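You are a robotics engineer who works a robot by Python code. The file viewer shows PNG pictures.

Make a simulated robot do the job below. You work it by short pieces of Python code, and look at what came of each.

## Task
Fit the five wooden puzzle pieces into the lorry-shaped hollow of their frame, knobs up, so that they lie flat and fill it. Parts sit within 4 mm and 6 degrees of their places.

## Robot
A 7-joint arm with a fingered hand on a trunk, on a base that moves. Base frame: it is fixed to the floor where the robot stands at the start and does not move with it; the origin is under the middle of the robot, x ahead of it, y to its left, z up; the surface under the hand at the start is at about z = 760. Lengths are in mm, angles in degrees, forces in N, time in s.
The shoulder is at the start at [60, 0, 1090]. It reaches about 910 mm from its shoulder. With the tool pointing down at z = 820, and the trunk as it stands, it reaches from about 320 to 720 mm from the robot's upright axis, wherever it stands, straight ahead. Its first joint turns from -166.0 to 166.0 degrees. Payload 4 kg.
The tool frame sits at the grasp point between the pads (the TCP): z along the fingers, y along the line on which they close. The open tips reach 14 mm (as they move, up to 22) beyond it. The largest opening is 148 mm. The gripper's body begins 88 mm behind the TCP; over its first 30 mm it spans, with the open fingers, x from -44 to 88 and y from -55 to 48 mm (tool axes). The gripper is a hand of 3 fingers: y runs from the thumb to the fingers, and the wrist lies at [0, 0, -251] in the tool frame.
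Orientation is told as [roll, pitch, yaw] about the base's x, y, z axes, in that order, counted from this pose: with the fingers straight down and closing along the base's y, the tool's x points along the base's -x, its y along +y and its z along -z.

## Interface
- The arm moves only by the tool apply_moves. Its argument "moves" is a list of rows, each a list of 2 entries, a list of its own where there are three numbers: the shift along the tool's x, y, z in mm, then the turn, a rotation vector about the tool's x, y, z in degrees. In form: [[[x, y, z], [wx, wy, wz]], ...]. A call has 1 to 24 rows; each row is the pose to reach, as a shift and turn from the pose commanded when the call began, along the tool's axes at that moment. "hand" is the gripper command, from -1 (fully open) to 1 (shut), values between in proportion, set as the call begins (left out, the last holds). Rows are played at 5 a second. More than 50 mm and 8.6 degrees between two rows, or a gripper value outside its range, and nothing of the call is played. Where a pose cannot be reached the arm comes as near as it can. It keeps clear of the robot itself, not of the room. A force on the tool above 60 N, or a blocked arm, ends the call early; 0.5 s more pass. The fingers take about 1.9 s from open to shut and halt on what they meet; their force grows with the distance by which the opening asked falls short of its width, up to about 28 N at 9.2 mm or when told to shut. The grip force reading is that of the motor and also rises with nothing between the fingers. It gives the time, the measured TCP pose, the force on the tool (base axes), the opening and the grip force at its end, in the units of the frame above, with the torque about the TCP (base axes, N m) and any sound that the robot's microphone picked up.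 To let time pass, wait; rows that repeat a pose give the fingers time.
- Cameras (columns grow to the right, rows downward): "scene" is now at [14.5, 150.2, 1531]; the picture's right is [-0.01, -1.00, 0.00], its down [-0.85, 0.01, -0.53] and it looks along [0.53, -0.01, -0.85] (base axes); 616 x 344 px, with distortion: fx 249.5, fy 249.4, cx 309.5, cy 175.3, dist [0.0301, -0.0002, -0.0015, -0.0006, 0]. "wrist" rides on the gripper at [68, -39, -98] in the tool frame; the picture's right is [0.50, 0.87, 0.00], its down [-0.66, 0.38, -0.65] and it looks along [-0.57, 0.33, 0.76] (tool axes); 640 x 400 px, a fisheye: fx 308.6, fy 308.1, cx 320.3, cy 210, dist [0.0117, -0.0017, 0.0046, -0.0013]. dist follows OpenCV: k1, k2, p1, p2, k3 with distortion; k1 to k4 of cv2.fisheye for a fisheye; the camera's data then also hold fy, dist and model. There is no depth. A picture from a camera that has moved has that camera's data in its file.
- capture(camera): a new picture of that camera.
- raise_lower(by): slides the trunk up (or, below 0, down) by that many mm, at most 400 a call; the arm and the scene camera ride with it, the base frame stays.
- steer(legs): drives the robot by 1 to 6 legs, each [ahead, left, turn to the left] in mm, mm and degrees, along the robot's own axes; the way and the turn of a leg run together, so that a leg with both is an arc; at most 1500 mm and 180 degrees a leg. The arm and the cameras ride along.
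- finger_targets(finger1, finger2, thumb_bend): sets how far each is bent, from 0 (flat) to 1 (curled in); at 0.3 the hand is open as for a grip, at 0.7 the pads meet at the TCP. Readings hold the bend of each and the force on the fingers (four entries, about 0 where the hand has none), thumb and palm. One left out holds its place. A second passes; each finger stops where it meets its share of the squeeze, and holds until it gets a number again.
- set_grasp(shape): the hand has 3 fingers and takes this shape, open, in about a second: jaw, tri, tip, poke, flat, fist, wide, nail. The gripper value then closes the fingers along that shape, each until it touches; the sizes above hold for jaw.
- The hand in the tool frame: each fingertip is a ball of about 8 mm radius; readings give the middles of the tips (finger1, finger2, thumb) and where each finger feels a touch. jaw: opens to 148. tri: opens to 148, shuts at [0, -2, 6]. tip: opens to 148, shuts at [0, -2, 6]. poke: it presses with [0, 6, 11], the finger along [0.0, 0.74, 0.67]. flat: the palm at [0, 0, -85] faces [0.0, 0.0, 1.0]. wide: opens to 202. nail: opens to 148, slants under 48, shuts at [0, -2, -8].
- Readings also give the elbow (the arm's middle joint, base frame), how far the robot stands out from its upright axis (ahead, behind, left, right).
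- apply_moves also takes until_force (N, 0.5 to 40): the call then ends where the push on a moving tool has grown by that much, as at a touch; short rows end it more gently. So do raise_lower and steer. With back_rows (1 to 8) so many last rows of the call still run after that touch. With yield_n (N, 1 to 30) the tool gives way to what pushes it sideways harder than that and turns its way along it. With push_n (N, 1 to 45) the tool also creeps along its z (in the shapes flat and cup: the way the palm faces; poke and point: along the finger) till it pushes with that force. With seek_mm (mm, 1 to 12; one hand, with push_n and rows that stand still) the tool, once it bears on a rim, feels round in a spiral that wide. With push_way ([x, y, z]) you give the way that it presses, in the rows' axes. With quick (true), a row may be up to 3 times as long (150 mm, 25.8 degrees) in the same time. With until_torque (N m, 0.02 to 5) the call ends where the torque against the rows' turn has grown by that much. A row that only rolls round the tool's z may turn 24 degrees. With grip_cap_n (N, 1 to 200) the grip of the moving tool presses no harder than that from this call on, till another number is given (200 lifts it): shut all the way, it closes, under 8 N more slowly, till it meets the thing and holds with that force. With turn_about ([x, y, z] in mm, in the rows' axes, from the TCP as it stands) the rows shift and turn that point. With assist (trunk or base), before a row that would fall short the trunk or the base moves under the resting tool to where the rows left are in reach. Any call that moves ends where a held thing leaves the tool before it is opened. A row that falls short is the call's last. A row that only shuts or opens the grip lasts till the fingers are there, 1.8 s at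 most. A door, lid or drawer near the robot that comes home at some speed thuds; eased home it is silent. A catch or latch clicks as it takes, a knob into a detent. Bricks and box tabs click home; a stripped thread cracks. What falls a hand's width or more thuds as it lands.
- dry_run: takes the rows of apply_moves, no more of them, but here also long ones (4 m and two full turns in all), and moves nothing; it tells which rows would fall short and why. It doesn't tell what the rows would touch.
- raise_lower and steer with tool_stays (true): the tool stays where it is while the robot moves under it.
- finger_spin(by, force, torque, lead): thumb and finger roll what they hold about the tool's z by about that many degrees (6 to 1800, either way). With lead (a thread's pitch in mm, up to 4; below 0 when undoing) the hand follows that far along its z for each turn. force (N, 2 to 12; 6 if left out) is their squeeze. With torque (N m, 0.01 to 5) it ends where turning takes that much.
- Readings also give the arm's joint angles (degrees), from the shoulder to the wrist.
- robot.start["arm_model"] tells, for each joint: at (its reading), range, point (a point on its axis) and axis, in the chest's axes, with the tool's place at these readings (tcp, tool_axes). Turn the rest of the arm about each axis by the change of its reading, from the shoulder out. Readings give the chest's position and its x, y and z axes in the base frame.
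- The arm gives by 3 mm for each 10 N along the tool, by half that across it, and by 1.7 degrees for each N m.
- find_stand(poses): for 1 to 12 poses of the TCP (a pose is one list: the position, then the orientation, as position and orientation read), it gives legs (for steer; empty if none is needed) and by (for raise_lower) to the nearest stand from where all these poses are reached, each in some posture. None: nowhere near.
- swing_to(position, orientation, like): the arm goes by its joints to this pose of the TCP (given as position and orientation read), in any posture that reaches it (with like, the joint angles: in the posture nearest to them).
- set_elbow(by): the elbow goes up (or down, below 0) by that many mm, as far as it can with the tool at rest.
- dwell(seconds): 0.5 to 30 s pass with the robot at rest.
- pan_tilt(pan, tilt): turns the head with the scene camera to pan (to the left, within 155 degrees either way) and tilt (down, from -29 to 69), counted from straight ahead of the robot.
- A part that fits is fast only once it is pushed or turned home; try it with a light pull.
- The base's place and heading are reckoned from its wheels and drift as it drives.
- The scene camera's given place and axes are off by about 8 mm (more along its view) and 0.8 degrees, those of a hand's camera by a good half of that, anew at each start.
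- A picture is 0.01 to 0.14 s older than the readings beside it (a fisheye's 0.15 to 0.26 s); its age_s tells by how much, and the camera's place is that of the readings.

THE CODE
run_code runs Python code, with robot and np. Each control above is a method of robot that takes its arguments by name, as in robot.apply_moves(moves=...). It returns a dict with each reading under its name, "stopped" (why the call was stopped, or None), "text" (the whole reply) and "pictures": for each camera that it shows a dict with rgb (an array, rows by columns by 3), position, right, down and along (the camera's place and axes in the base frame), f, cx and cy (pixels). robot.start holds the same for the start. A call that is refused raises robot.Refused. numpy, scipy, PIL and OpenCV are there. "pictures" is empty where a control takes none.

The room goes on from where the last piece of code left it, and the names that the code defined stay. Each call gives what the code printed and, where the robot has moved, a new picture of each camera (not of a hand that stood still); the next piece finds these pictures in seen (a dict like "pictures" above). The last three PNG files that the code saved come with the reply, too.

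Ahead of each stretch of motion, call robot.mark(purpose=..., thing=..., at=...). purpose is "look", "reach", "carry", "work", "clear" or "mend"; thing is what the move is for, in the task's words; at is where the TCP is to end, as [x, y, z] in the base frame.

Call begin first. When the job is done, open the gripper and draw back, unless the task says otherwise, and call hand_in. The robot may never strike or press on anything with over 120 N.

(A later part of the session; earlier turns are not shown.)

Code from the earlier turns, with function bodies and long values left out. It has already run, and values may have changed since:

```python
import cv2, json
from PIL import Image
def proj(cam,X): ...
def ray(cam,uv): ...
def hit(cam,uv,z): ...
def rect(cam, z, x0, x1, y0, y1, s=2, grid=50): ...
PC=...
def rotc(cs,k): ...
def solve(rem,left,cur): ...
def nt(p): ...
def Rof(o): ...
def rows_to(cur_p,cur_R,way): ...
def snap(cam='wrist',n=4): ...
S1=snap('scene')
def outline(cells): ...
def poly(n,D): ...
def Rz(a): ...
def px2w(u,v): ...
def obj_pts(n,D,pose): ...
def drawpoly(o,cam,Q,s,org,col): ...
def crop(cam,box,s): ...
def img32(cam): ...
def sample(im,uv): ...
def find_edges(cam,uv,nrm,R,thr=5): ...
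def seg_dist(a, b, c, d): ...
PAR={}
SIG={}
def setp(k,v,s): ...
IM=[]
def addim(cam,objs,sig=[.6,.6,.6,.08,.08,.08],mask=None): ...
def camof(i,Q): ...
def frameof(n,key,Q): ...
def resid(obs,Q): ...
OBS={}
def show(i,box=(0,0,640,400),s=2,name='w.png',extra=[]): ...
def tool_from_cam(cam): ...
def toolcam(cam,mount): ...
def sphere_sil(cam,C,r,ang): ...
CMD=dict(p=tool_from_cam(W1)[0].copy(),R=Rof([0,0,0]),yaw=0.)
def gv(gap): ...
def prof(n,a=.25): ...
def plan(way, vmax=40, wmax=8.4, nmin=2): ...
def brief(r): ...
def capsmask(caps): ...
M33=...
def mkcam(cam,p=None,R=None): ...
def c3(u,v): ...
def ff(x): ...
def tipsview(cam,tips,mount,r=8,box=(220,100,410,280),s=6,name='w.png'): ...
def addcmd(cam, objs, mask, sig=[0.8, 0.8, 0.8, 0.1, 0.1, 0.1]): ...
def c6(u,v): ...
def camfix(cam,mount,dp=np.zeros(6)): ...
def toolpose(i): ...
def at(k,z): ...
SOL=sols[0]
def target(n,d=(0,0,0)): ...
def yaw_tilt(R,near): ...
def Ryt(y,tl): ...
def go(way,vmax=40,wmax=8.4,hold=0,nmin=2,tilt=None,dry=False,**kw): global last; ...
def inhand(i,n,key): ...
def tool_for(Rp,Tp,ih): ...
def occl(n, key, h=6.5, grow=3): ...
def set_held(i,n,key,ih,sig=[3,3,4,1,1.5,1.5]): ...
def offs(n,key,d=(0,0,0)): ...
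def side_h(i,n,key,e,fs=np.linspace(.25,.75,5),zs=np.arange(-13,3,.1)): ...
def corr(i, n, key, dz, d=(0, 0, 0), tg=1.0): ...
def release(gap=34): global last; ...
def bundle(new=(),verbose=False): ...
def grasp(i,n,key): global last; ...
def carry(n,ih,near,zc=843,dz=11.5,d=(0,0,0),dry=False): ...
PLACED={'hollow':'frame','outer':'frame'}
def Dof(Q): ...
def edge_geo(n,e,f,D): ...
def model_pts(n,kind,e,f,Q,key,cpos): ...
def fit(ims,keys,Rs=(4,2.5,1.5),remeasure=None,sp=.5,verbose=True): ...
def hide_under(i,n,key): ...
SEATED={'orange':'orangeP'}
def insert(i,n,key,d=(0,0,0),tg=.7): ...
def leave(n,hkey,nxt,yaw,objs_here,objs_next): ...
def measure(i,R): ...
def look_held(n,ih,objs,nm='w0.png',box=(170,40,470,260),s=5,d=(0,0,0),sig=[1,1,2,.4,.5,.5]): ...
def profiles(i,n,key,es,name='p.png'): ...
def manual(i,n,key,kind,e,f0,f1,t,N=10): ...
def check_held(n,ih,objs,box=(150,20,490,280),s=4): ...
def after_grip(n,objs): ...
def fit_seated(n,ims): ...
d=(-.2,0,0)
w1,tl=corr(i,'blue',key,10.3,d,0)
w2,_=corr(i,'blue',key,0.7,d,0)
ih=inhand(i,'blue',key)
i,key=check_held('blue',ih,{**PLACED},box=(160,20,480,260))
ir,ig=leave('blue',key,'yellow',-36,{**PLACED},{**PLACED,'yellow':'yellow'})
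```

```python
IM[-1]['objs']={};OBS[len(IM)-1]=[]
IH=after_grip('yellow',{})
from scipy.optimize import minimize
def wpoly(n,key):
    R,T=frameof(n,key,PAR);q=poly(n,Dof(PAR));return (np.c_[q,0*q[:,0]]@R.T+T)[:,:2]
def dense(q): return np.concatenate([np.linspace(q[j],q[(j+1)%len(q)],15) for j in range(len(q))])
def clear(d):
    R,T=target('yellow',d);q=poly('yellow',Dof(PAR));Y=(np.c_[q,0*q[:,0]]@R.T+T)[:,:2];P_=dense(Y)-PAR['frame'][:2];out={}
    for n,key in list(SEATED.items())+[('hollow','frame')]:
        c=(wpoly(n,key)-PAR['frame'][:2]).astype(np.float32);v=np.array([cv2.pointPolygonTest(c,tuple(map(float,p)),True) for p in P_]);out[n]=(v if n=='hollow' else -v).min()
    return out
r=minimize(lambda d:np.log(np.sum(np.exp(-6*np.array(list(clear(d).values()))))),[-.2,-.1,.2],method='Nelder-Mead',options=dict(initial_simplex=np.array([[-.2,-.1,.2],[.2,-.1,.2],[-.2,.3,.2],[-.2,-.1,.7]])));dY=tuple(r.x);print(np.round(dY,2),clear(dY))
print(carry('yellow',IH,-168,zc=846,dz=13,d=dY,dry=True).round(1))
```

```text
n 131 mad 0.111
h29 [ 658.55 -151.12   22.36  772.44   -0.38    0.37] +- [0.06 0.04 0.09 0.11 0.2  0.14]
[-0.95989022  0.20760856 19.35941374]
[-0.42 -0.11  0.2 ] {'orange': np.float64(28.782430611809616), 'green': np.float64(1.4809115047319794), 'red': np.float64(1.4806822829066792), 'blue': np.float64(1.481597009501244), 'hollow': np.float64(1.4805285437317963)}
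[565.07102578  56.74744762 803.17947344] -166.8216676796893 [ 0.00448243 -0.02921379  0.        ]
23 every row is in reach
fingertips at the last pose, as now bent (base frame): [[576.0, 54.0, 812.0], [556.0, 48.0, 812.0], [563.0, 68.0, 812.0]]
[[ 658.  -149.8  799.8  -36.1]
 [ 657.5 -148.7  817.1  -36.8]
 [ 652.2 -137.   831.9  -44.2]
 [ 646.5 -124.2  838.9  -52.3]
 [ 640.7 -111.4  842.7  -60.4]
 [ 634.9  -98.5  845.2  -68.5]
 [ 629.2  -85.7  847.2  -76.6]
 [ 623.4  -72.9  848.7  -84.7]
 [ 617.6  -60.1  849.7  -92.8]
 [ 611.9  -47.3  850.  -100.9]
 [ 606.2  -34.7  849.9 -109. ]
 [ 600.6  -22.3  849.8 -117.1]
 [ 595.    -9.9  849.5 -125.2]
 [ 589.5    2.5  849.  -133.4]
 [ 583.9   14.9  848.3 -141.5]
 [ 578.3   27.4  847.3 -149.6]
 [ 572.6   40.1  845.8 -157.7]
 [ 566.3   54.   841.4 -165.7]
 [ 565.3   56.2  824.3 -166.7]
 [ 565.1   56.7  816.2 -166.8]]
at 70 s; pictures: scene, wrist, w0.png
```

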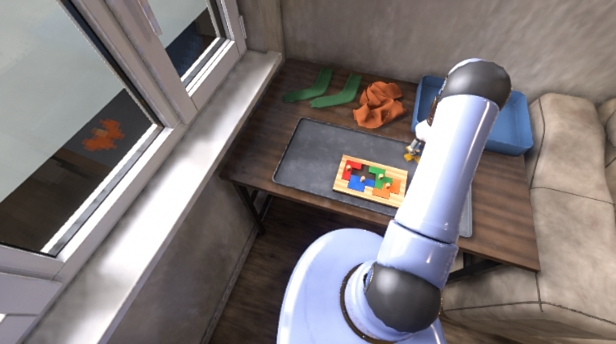

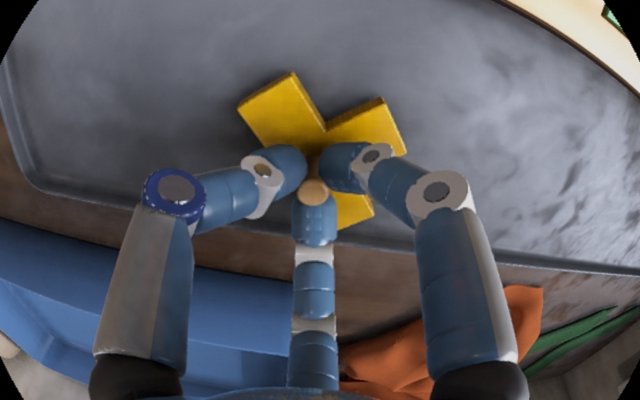

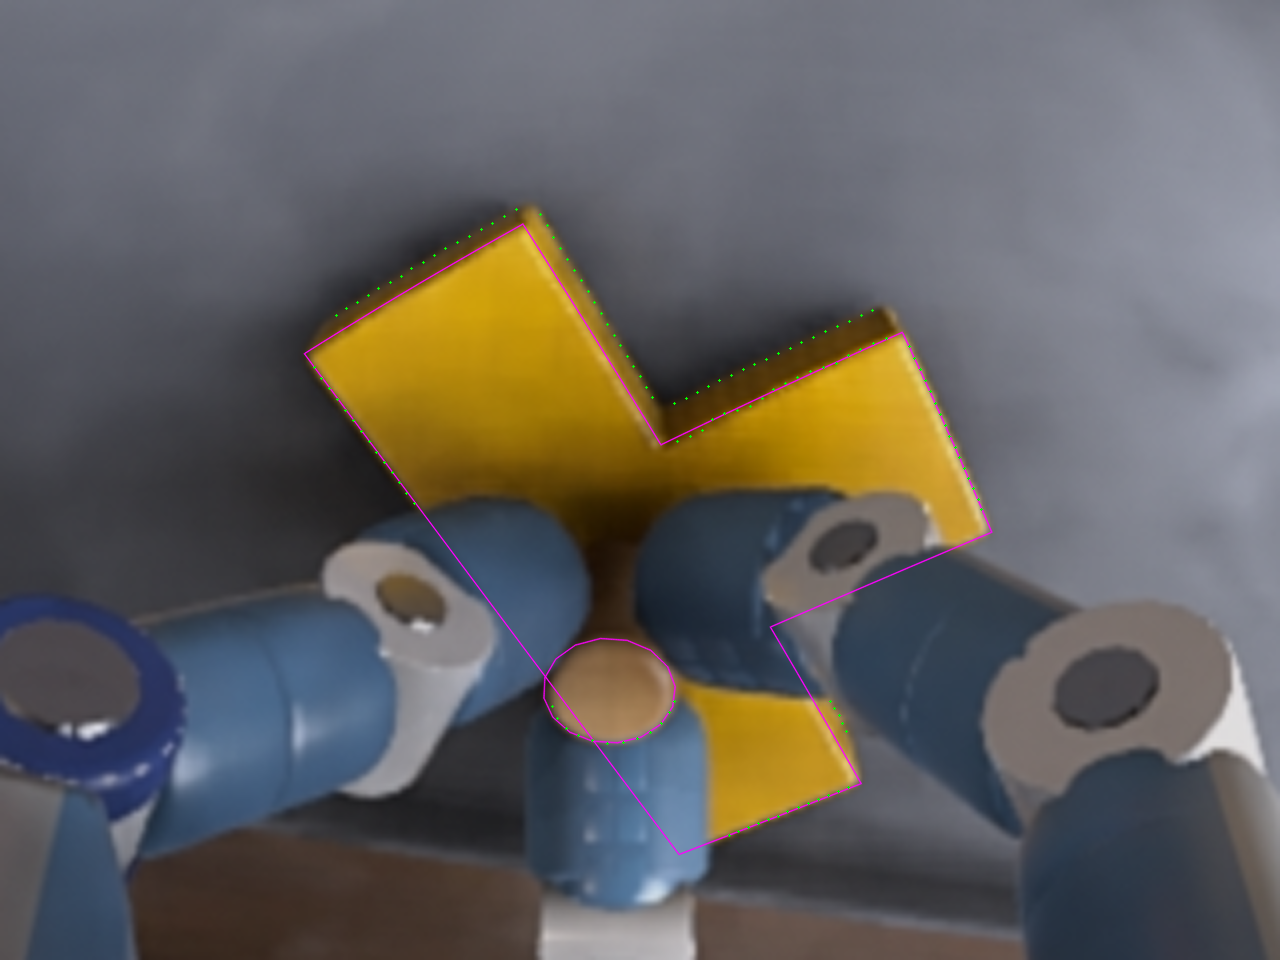

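```python
carry('yellow',IH,-168,zc=847,dz=13,d=dY)
i,key=look_held('yellow',IH,{**PLACED},box=(160,20,480,260),s=4,d=dY,sig=[1.5,1.5,2,.6,1,1])
```

```text
[565.07102578  56.74744762 803.17947344] -166.8216676796893 [ 0.00448243 -0.02921379  0.        ]
rows 23 cmd [565.07  56.75 816.18] -166.82 [0. 0. 0.]
{'t': 74.9, 'stopped': None, 'position': [566.6, 56.8, 815.3], 'orientation': [0.3, -0.2, -167.0], 'force': [-0.6, -0.5, -0.6], 'torque': [0.04, 0.02, -0.01], 'finger_gap': 10.6, 'grasp_force': 14.3, 'finger forces': [13.5, 13.6, 0.1, 0.1, 11.7, 0.1], 'fingertips': [[10.7, 6.8, 5.0], [-11.0, 6.9, 5.8], [-0.6, -11.2, 4.7]], 'joint angles': [-21.7, 41.8, -33.9, 117.0, 41.5, 33.7, 35.7]}
with the earlier in-hand pose [ 1.07  1.57 11.78] [-0.37 -0.   -0.23]
im 30 offset [ 0.88  1.39 11.56] [-0.06  0.36 -0.09] inhand [-1.2   0.22 19.63] tool-cmd [ 1.52  1.22 -1.17]
at 75 s; pictures: scene, wrist, w0.png
```

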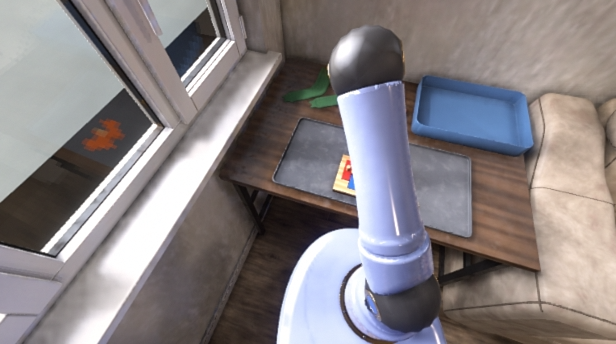

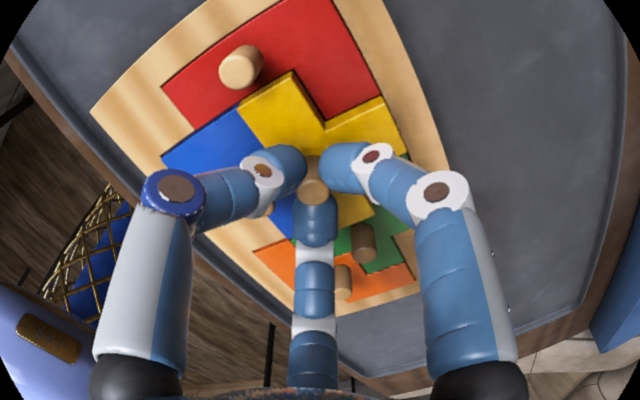

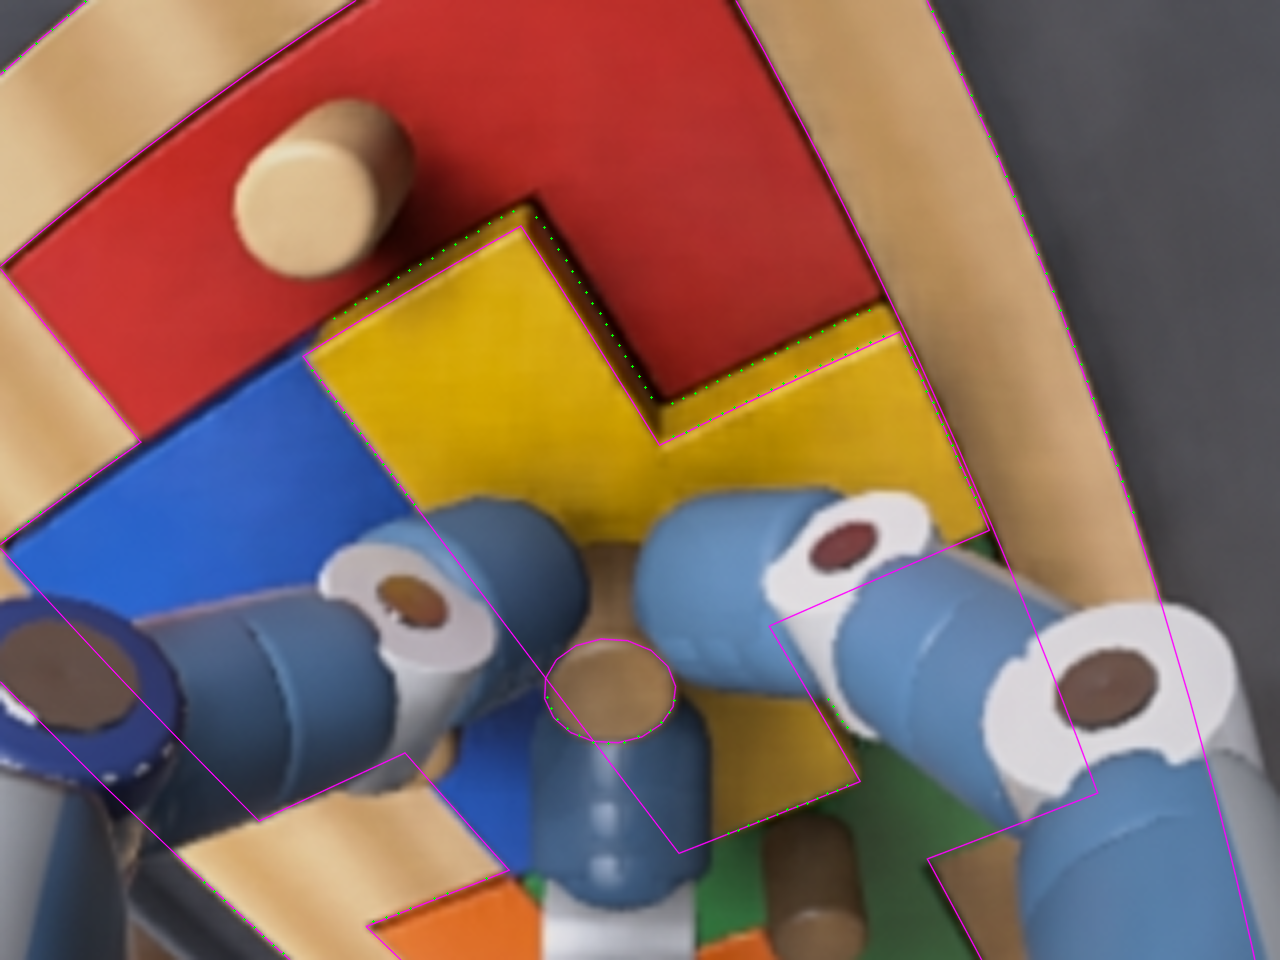

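```python
w,tl=corr(i,'yellow',key,11.6,dY,0);w2,_=corr(i,'yellow',key,0.7,dY,0);print(np.round(w,2))
go([w],tilt=tl,hold=1)
go([w2],vmax=2.8,hold=2,until_force=5)
ih=inhand(i,'yellow',key);i,key=check_held('yellow',ih,{**PLACED},box=(160,20,480,260))
```

```text
[ 563.8    55.7   816.22 -166.74]
rows 3 cmd [563.8   55.7  816.22] -166.74 [0. 0. 0.]
{'t': 75.6, 'stopped': None, 'position': [564.5, 56.2, 817.0], 'orientation': [0.3, -0.2, -167.0], 'force': [1.1, -0.4, 0.3], 'torque': [-0.02, -0.02, -0.02], 'finger_gap': 10.6, 'grasp_force': 14.1, 'finger forces': [13.5, 13.6, 0.1, 0.0, 11.8, 0.0], 'fingertips': [[10.7, 6.8, 5.0], [-11.0, 6.9, 5.8], [-0.6, -11.2, 4.7]], 'joint angles': [-21.4, 41.7, -33.8, 117.3, 41.5, 33.5, 35.4]}
rows 7 cmd [563.8   55.7  805.32] -166.74 [0. 0. 0.]
{'t': 77.2, 'stopped': None, 'position': [565.1, 55.0, 805.7], 'orientation': [0.3, -0.2, -167.0], 'force': [0.2, 1.1, 2.3], 'torque': [0.0, 0.0, 0.01], 'finger_gap': 10.8, 'grasp_force': 14.1, 'finger forces': [13.5, 13.9, 0.0, 0.1, 12.2, 0.1], 'fingertips': [[10.7, 6.8, 5.0], [-11.0, 6.9, 5.8], [-0.6, -11.2, 4.7]], 'joint angles': [-20.4, 42.9, -32.5, 117.0, 42.6, 32.3, 34.5]}
im 31 [-0.05 -0.26  1.44] [-0.06  0.4   0.14]
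at 77 s; pictures: scene, wrist, w0.png
```

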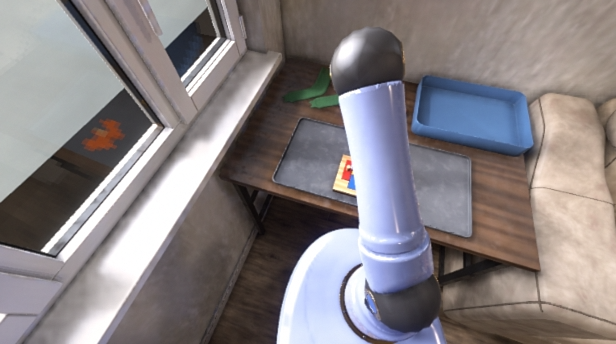

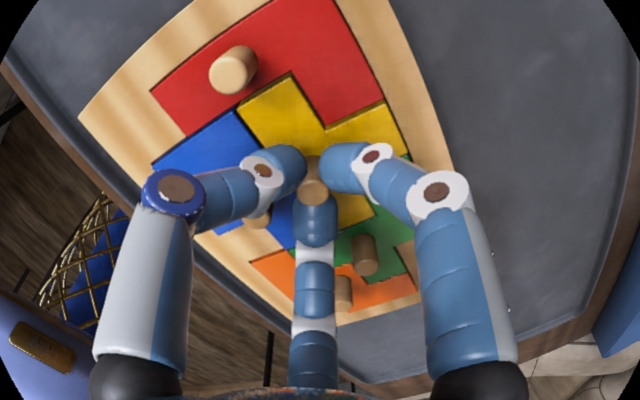

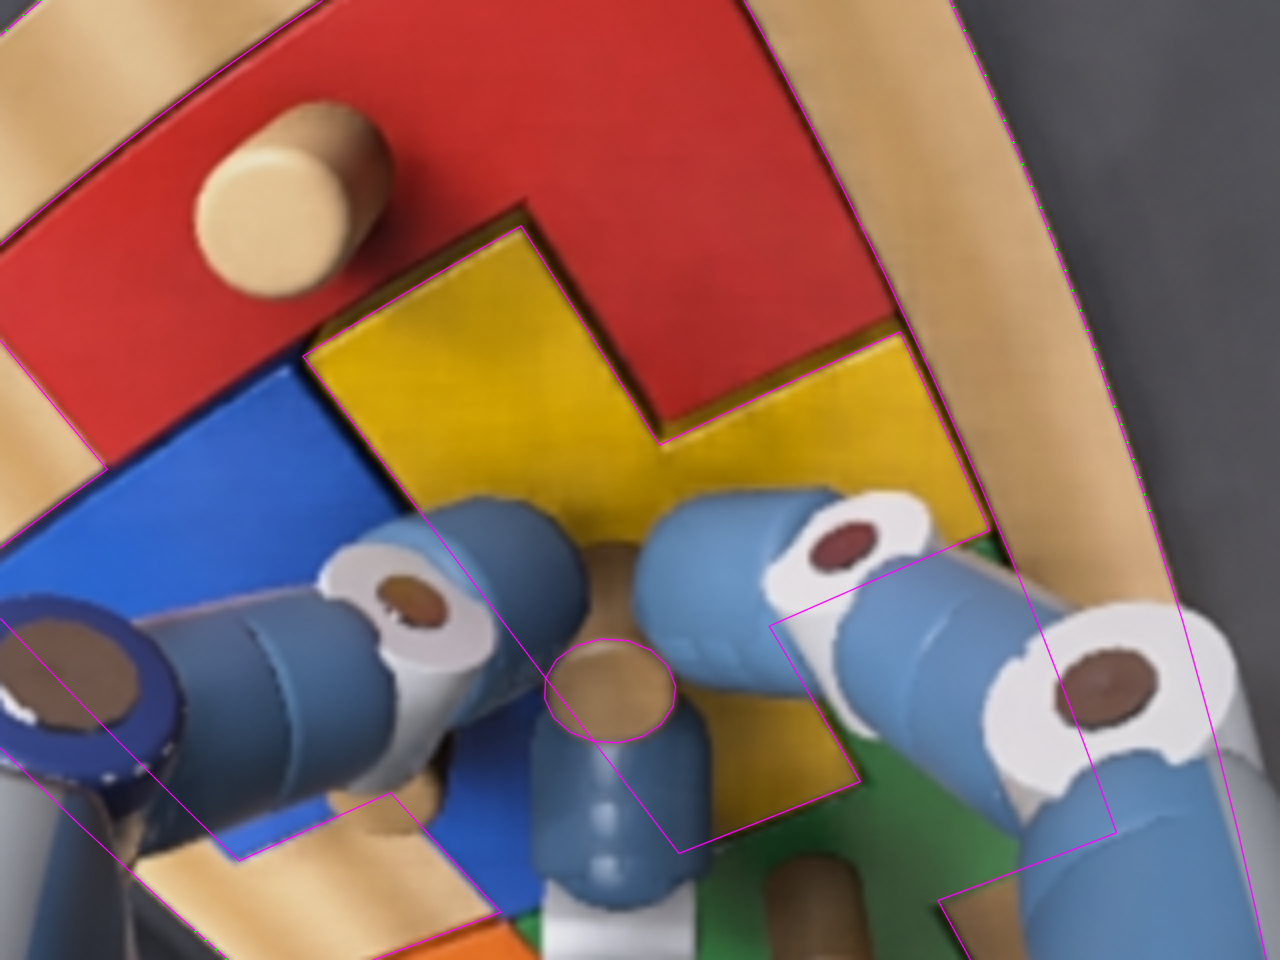

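```python
p0=CMD['p'].copy();y0=CMD['yaw'];hk_=key
robot.mark(purpose="clear",thing="yellow puzzle piece",at=[p0[0],p0[1],925])
release()
c=snap(n=6);ir=addcmd(c,dict(PLACED),M33);setp('yellowP',PAR[hk_],[1,1,1,.4,.3,.3]);SEATED['yellow']='yellowP'
go([(p0[0],p0[1],925,y0)],vmax=22,hold=3,hand=-1)
WF=snap(n=8);SF=snap('scene',n=4)
MO=capsmask([([(125,100),(95,190),(135,400)],84),([(505,95),(530,190),(490,400)],90),([(315,298),(315,400)],50)])
iF=addcmd(WF,dict(PLACED),MO,[1.5,1.5,1,.15,.15,.15]);IM[iF]['seated']=dict(SEATED);hide_under(iF,None,None)
fit([iF],['im%d'%iF],Rs=(5,3,1.5))
Image.fromarray(rect(camof(iF,PAR),785.6,440,650,-110,180,4.5,grid=0)).save('w0.png')
Image.fromarray(crop(WF,(170,0,470,220),4)).save('w1.png')
```

```text
{'t': 78.6, 'stopped': None, 'position': [564.9, 55.4, 805.2], 'orientation': [0.3, -0.2, -167.0], 'force': [0.0, 0.0, 0.0], 'torque': [0.03, 0.0, -0.02], 'finger_gap': 33.1, 'grasp_force': 0.1, 'finger forces': [0.0, 0.1, 0.0, 0.0, 0.0, 0.0], 'fingertips': [[20.9, 13.6, 5.6], [-20.8, 13.8, 6.8], [0.0, -25.7, 6.2]], 'joint angles': [-20.3, 43.0, -32.4, 117.0, 42.6, 32.3, 34.5]}
rows 10 cmd [563.8  55.7 925. ] -166.74 [0. 0. 0.]
{'t': 80.7, 'stopped': None, 'position': [564.7, 55.8, 925.7], 'orientation': [0.2, 0.0, -167.0], 'force': [0.8, -0.1, -0.8], 'torque': [-0.01, 0.01, -0.01], 'finger_gap': 147.8, 'grasp_force': 0.0, 'finger forces': [0.1, 0.0, 0.0, 0.1, 0.1, 0.1], 'fingertips': [[70.9, 40.9, 5.6], [-71.7, 40.7, 6.1], [0.0, -82.3, 6.2]], 'joint angles': [-32.2, 29.1, -47.0, 115.7, 28.7, 47.2, 45.6]}
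n 245 mad 0.066
im33 [ 0.03  1.9  -0.01 -0.11 -0.1   0.05] +- [0.42 0.39 0.24 0.07 0.09 0.04]
at 81 s; pictures: scene, wrist, w0.png, w1.png
```

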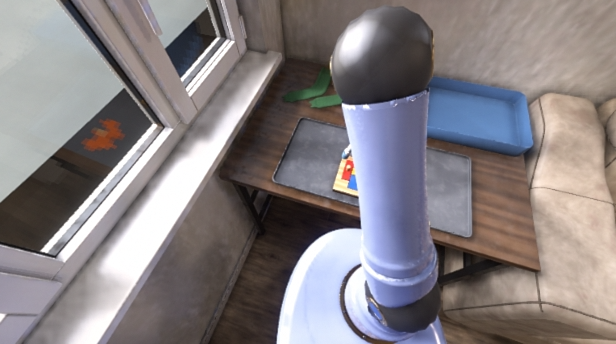

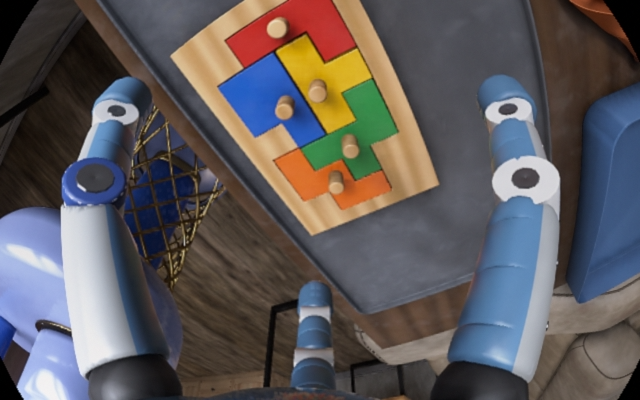

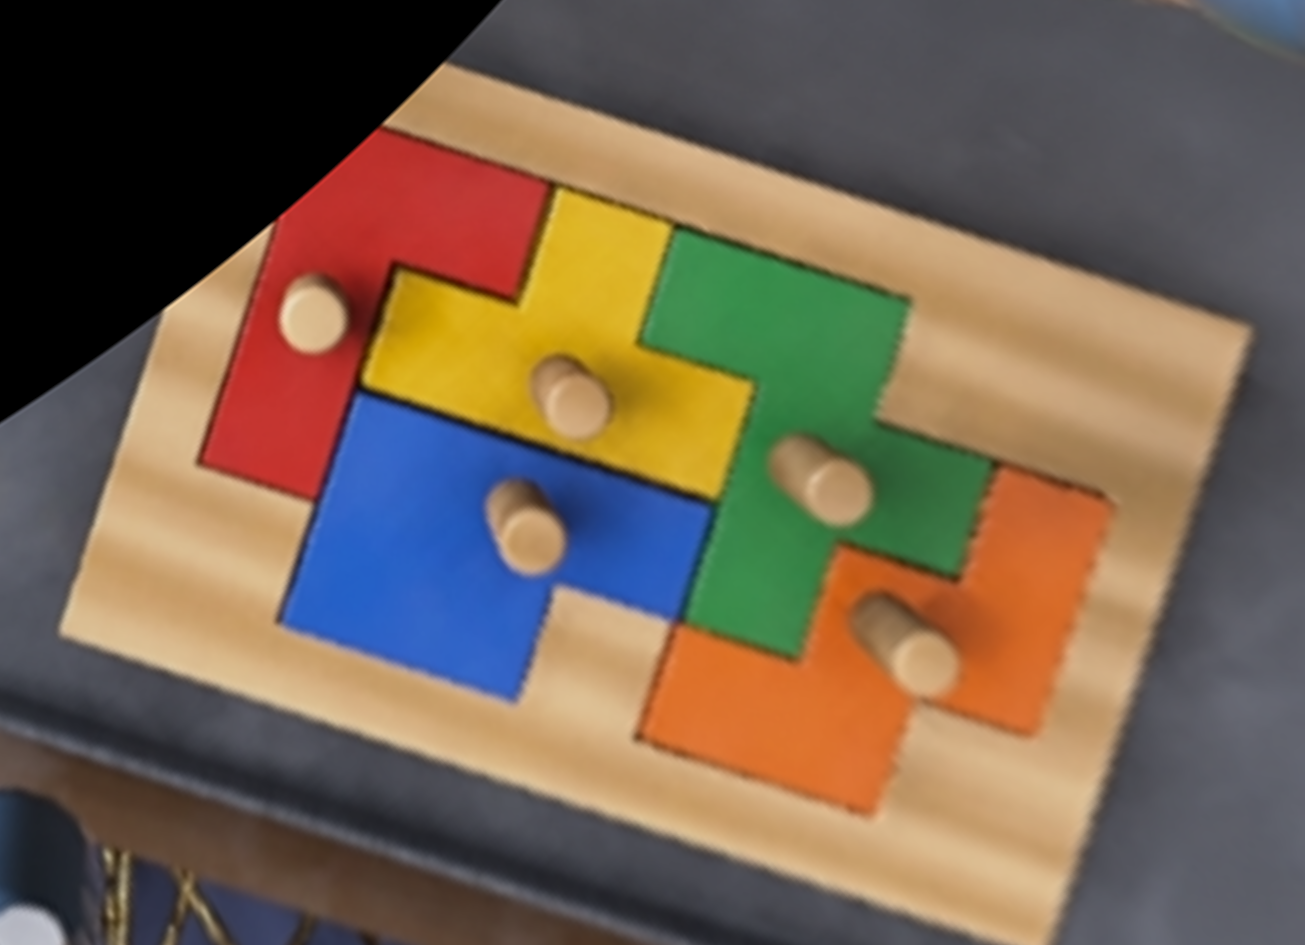

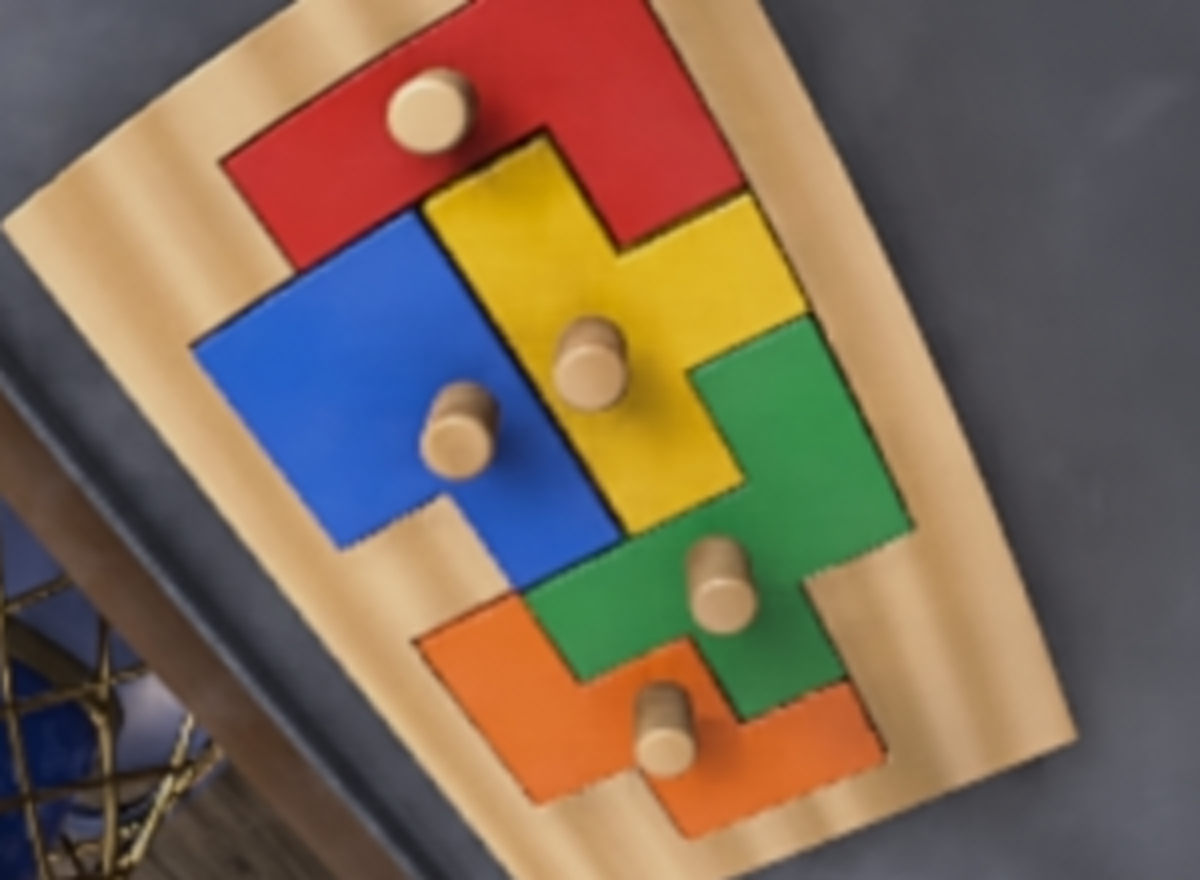

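```python
IM[ir]['seated']=dict(SEATED);hide_under(ir,None,None);fit([ir],['im%d'%ir],Rs=(3,1.5),verbose=False)
for n in SEATED:
    k=n+'FP';R_,T_=target(n);setp(k,[T_[0],T_[1],PAR['frame'][2]+90*SOL[n][0],T_[2]+1.8,0,0],[3,3,3,3,2,2])
    for j in(ir,iF): IM[j]['objs'][n]=k
for j in(ir,iF): IM[j].pop('filt')
svo={j:dict(IM[j]['objs']) for j in(ir,iF)}
for j in(ir,iF): IM[j]['objs']={n:k for n,k in svo[j].items() if n in PC}
fit([ir,iF],[n+'FP' for n in SEATED],Rs=(2.5,1.5),verbose=False)
for n in SEATED: print(n,*offs(n,n+'FP'))
Image.fromarray(np.vstack([crop(S1,(250,50,550,250),3),crop(SF,(250,50,550,250),3)])).save('s.png')
```

```text
orange [0.   0.   1.55] [-0.35  0.28 -0.82]
green [-0.47 -0.43  1.5 ] [-1.45  1.64 -0.53]
red [0.03 0.51 1.14] [-0.27  0.53  0.49]
blue [-0.54  0.23  1.93] [-0.25 -0.29  0.35]
yellow [ 0.04 -0.14  1.72] [-0.27  0.39  0.3 ]
at 81 s; pictures: s.png
```

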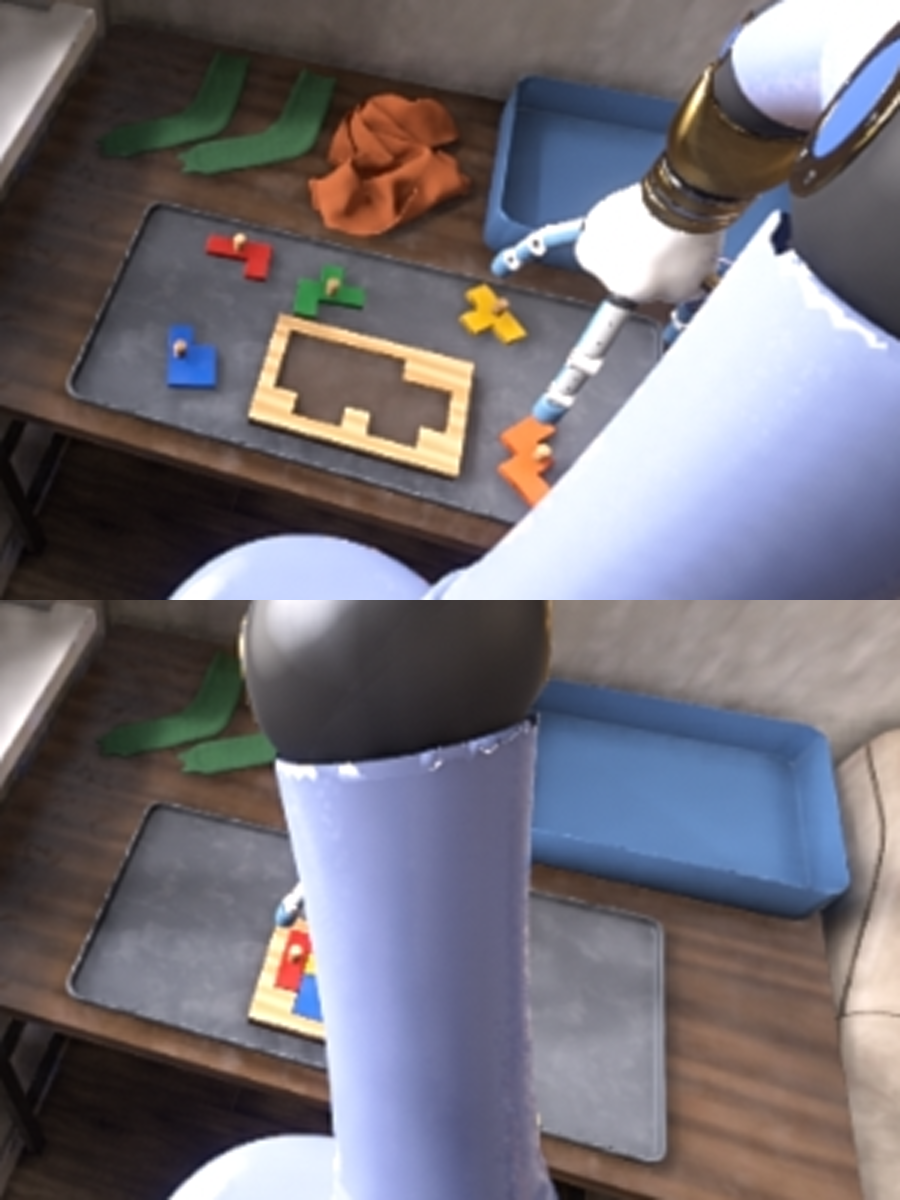

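Request:
hand_in()

```text
Handed in.
```

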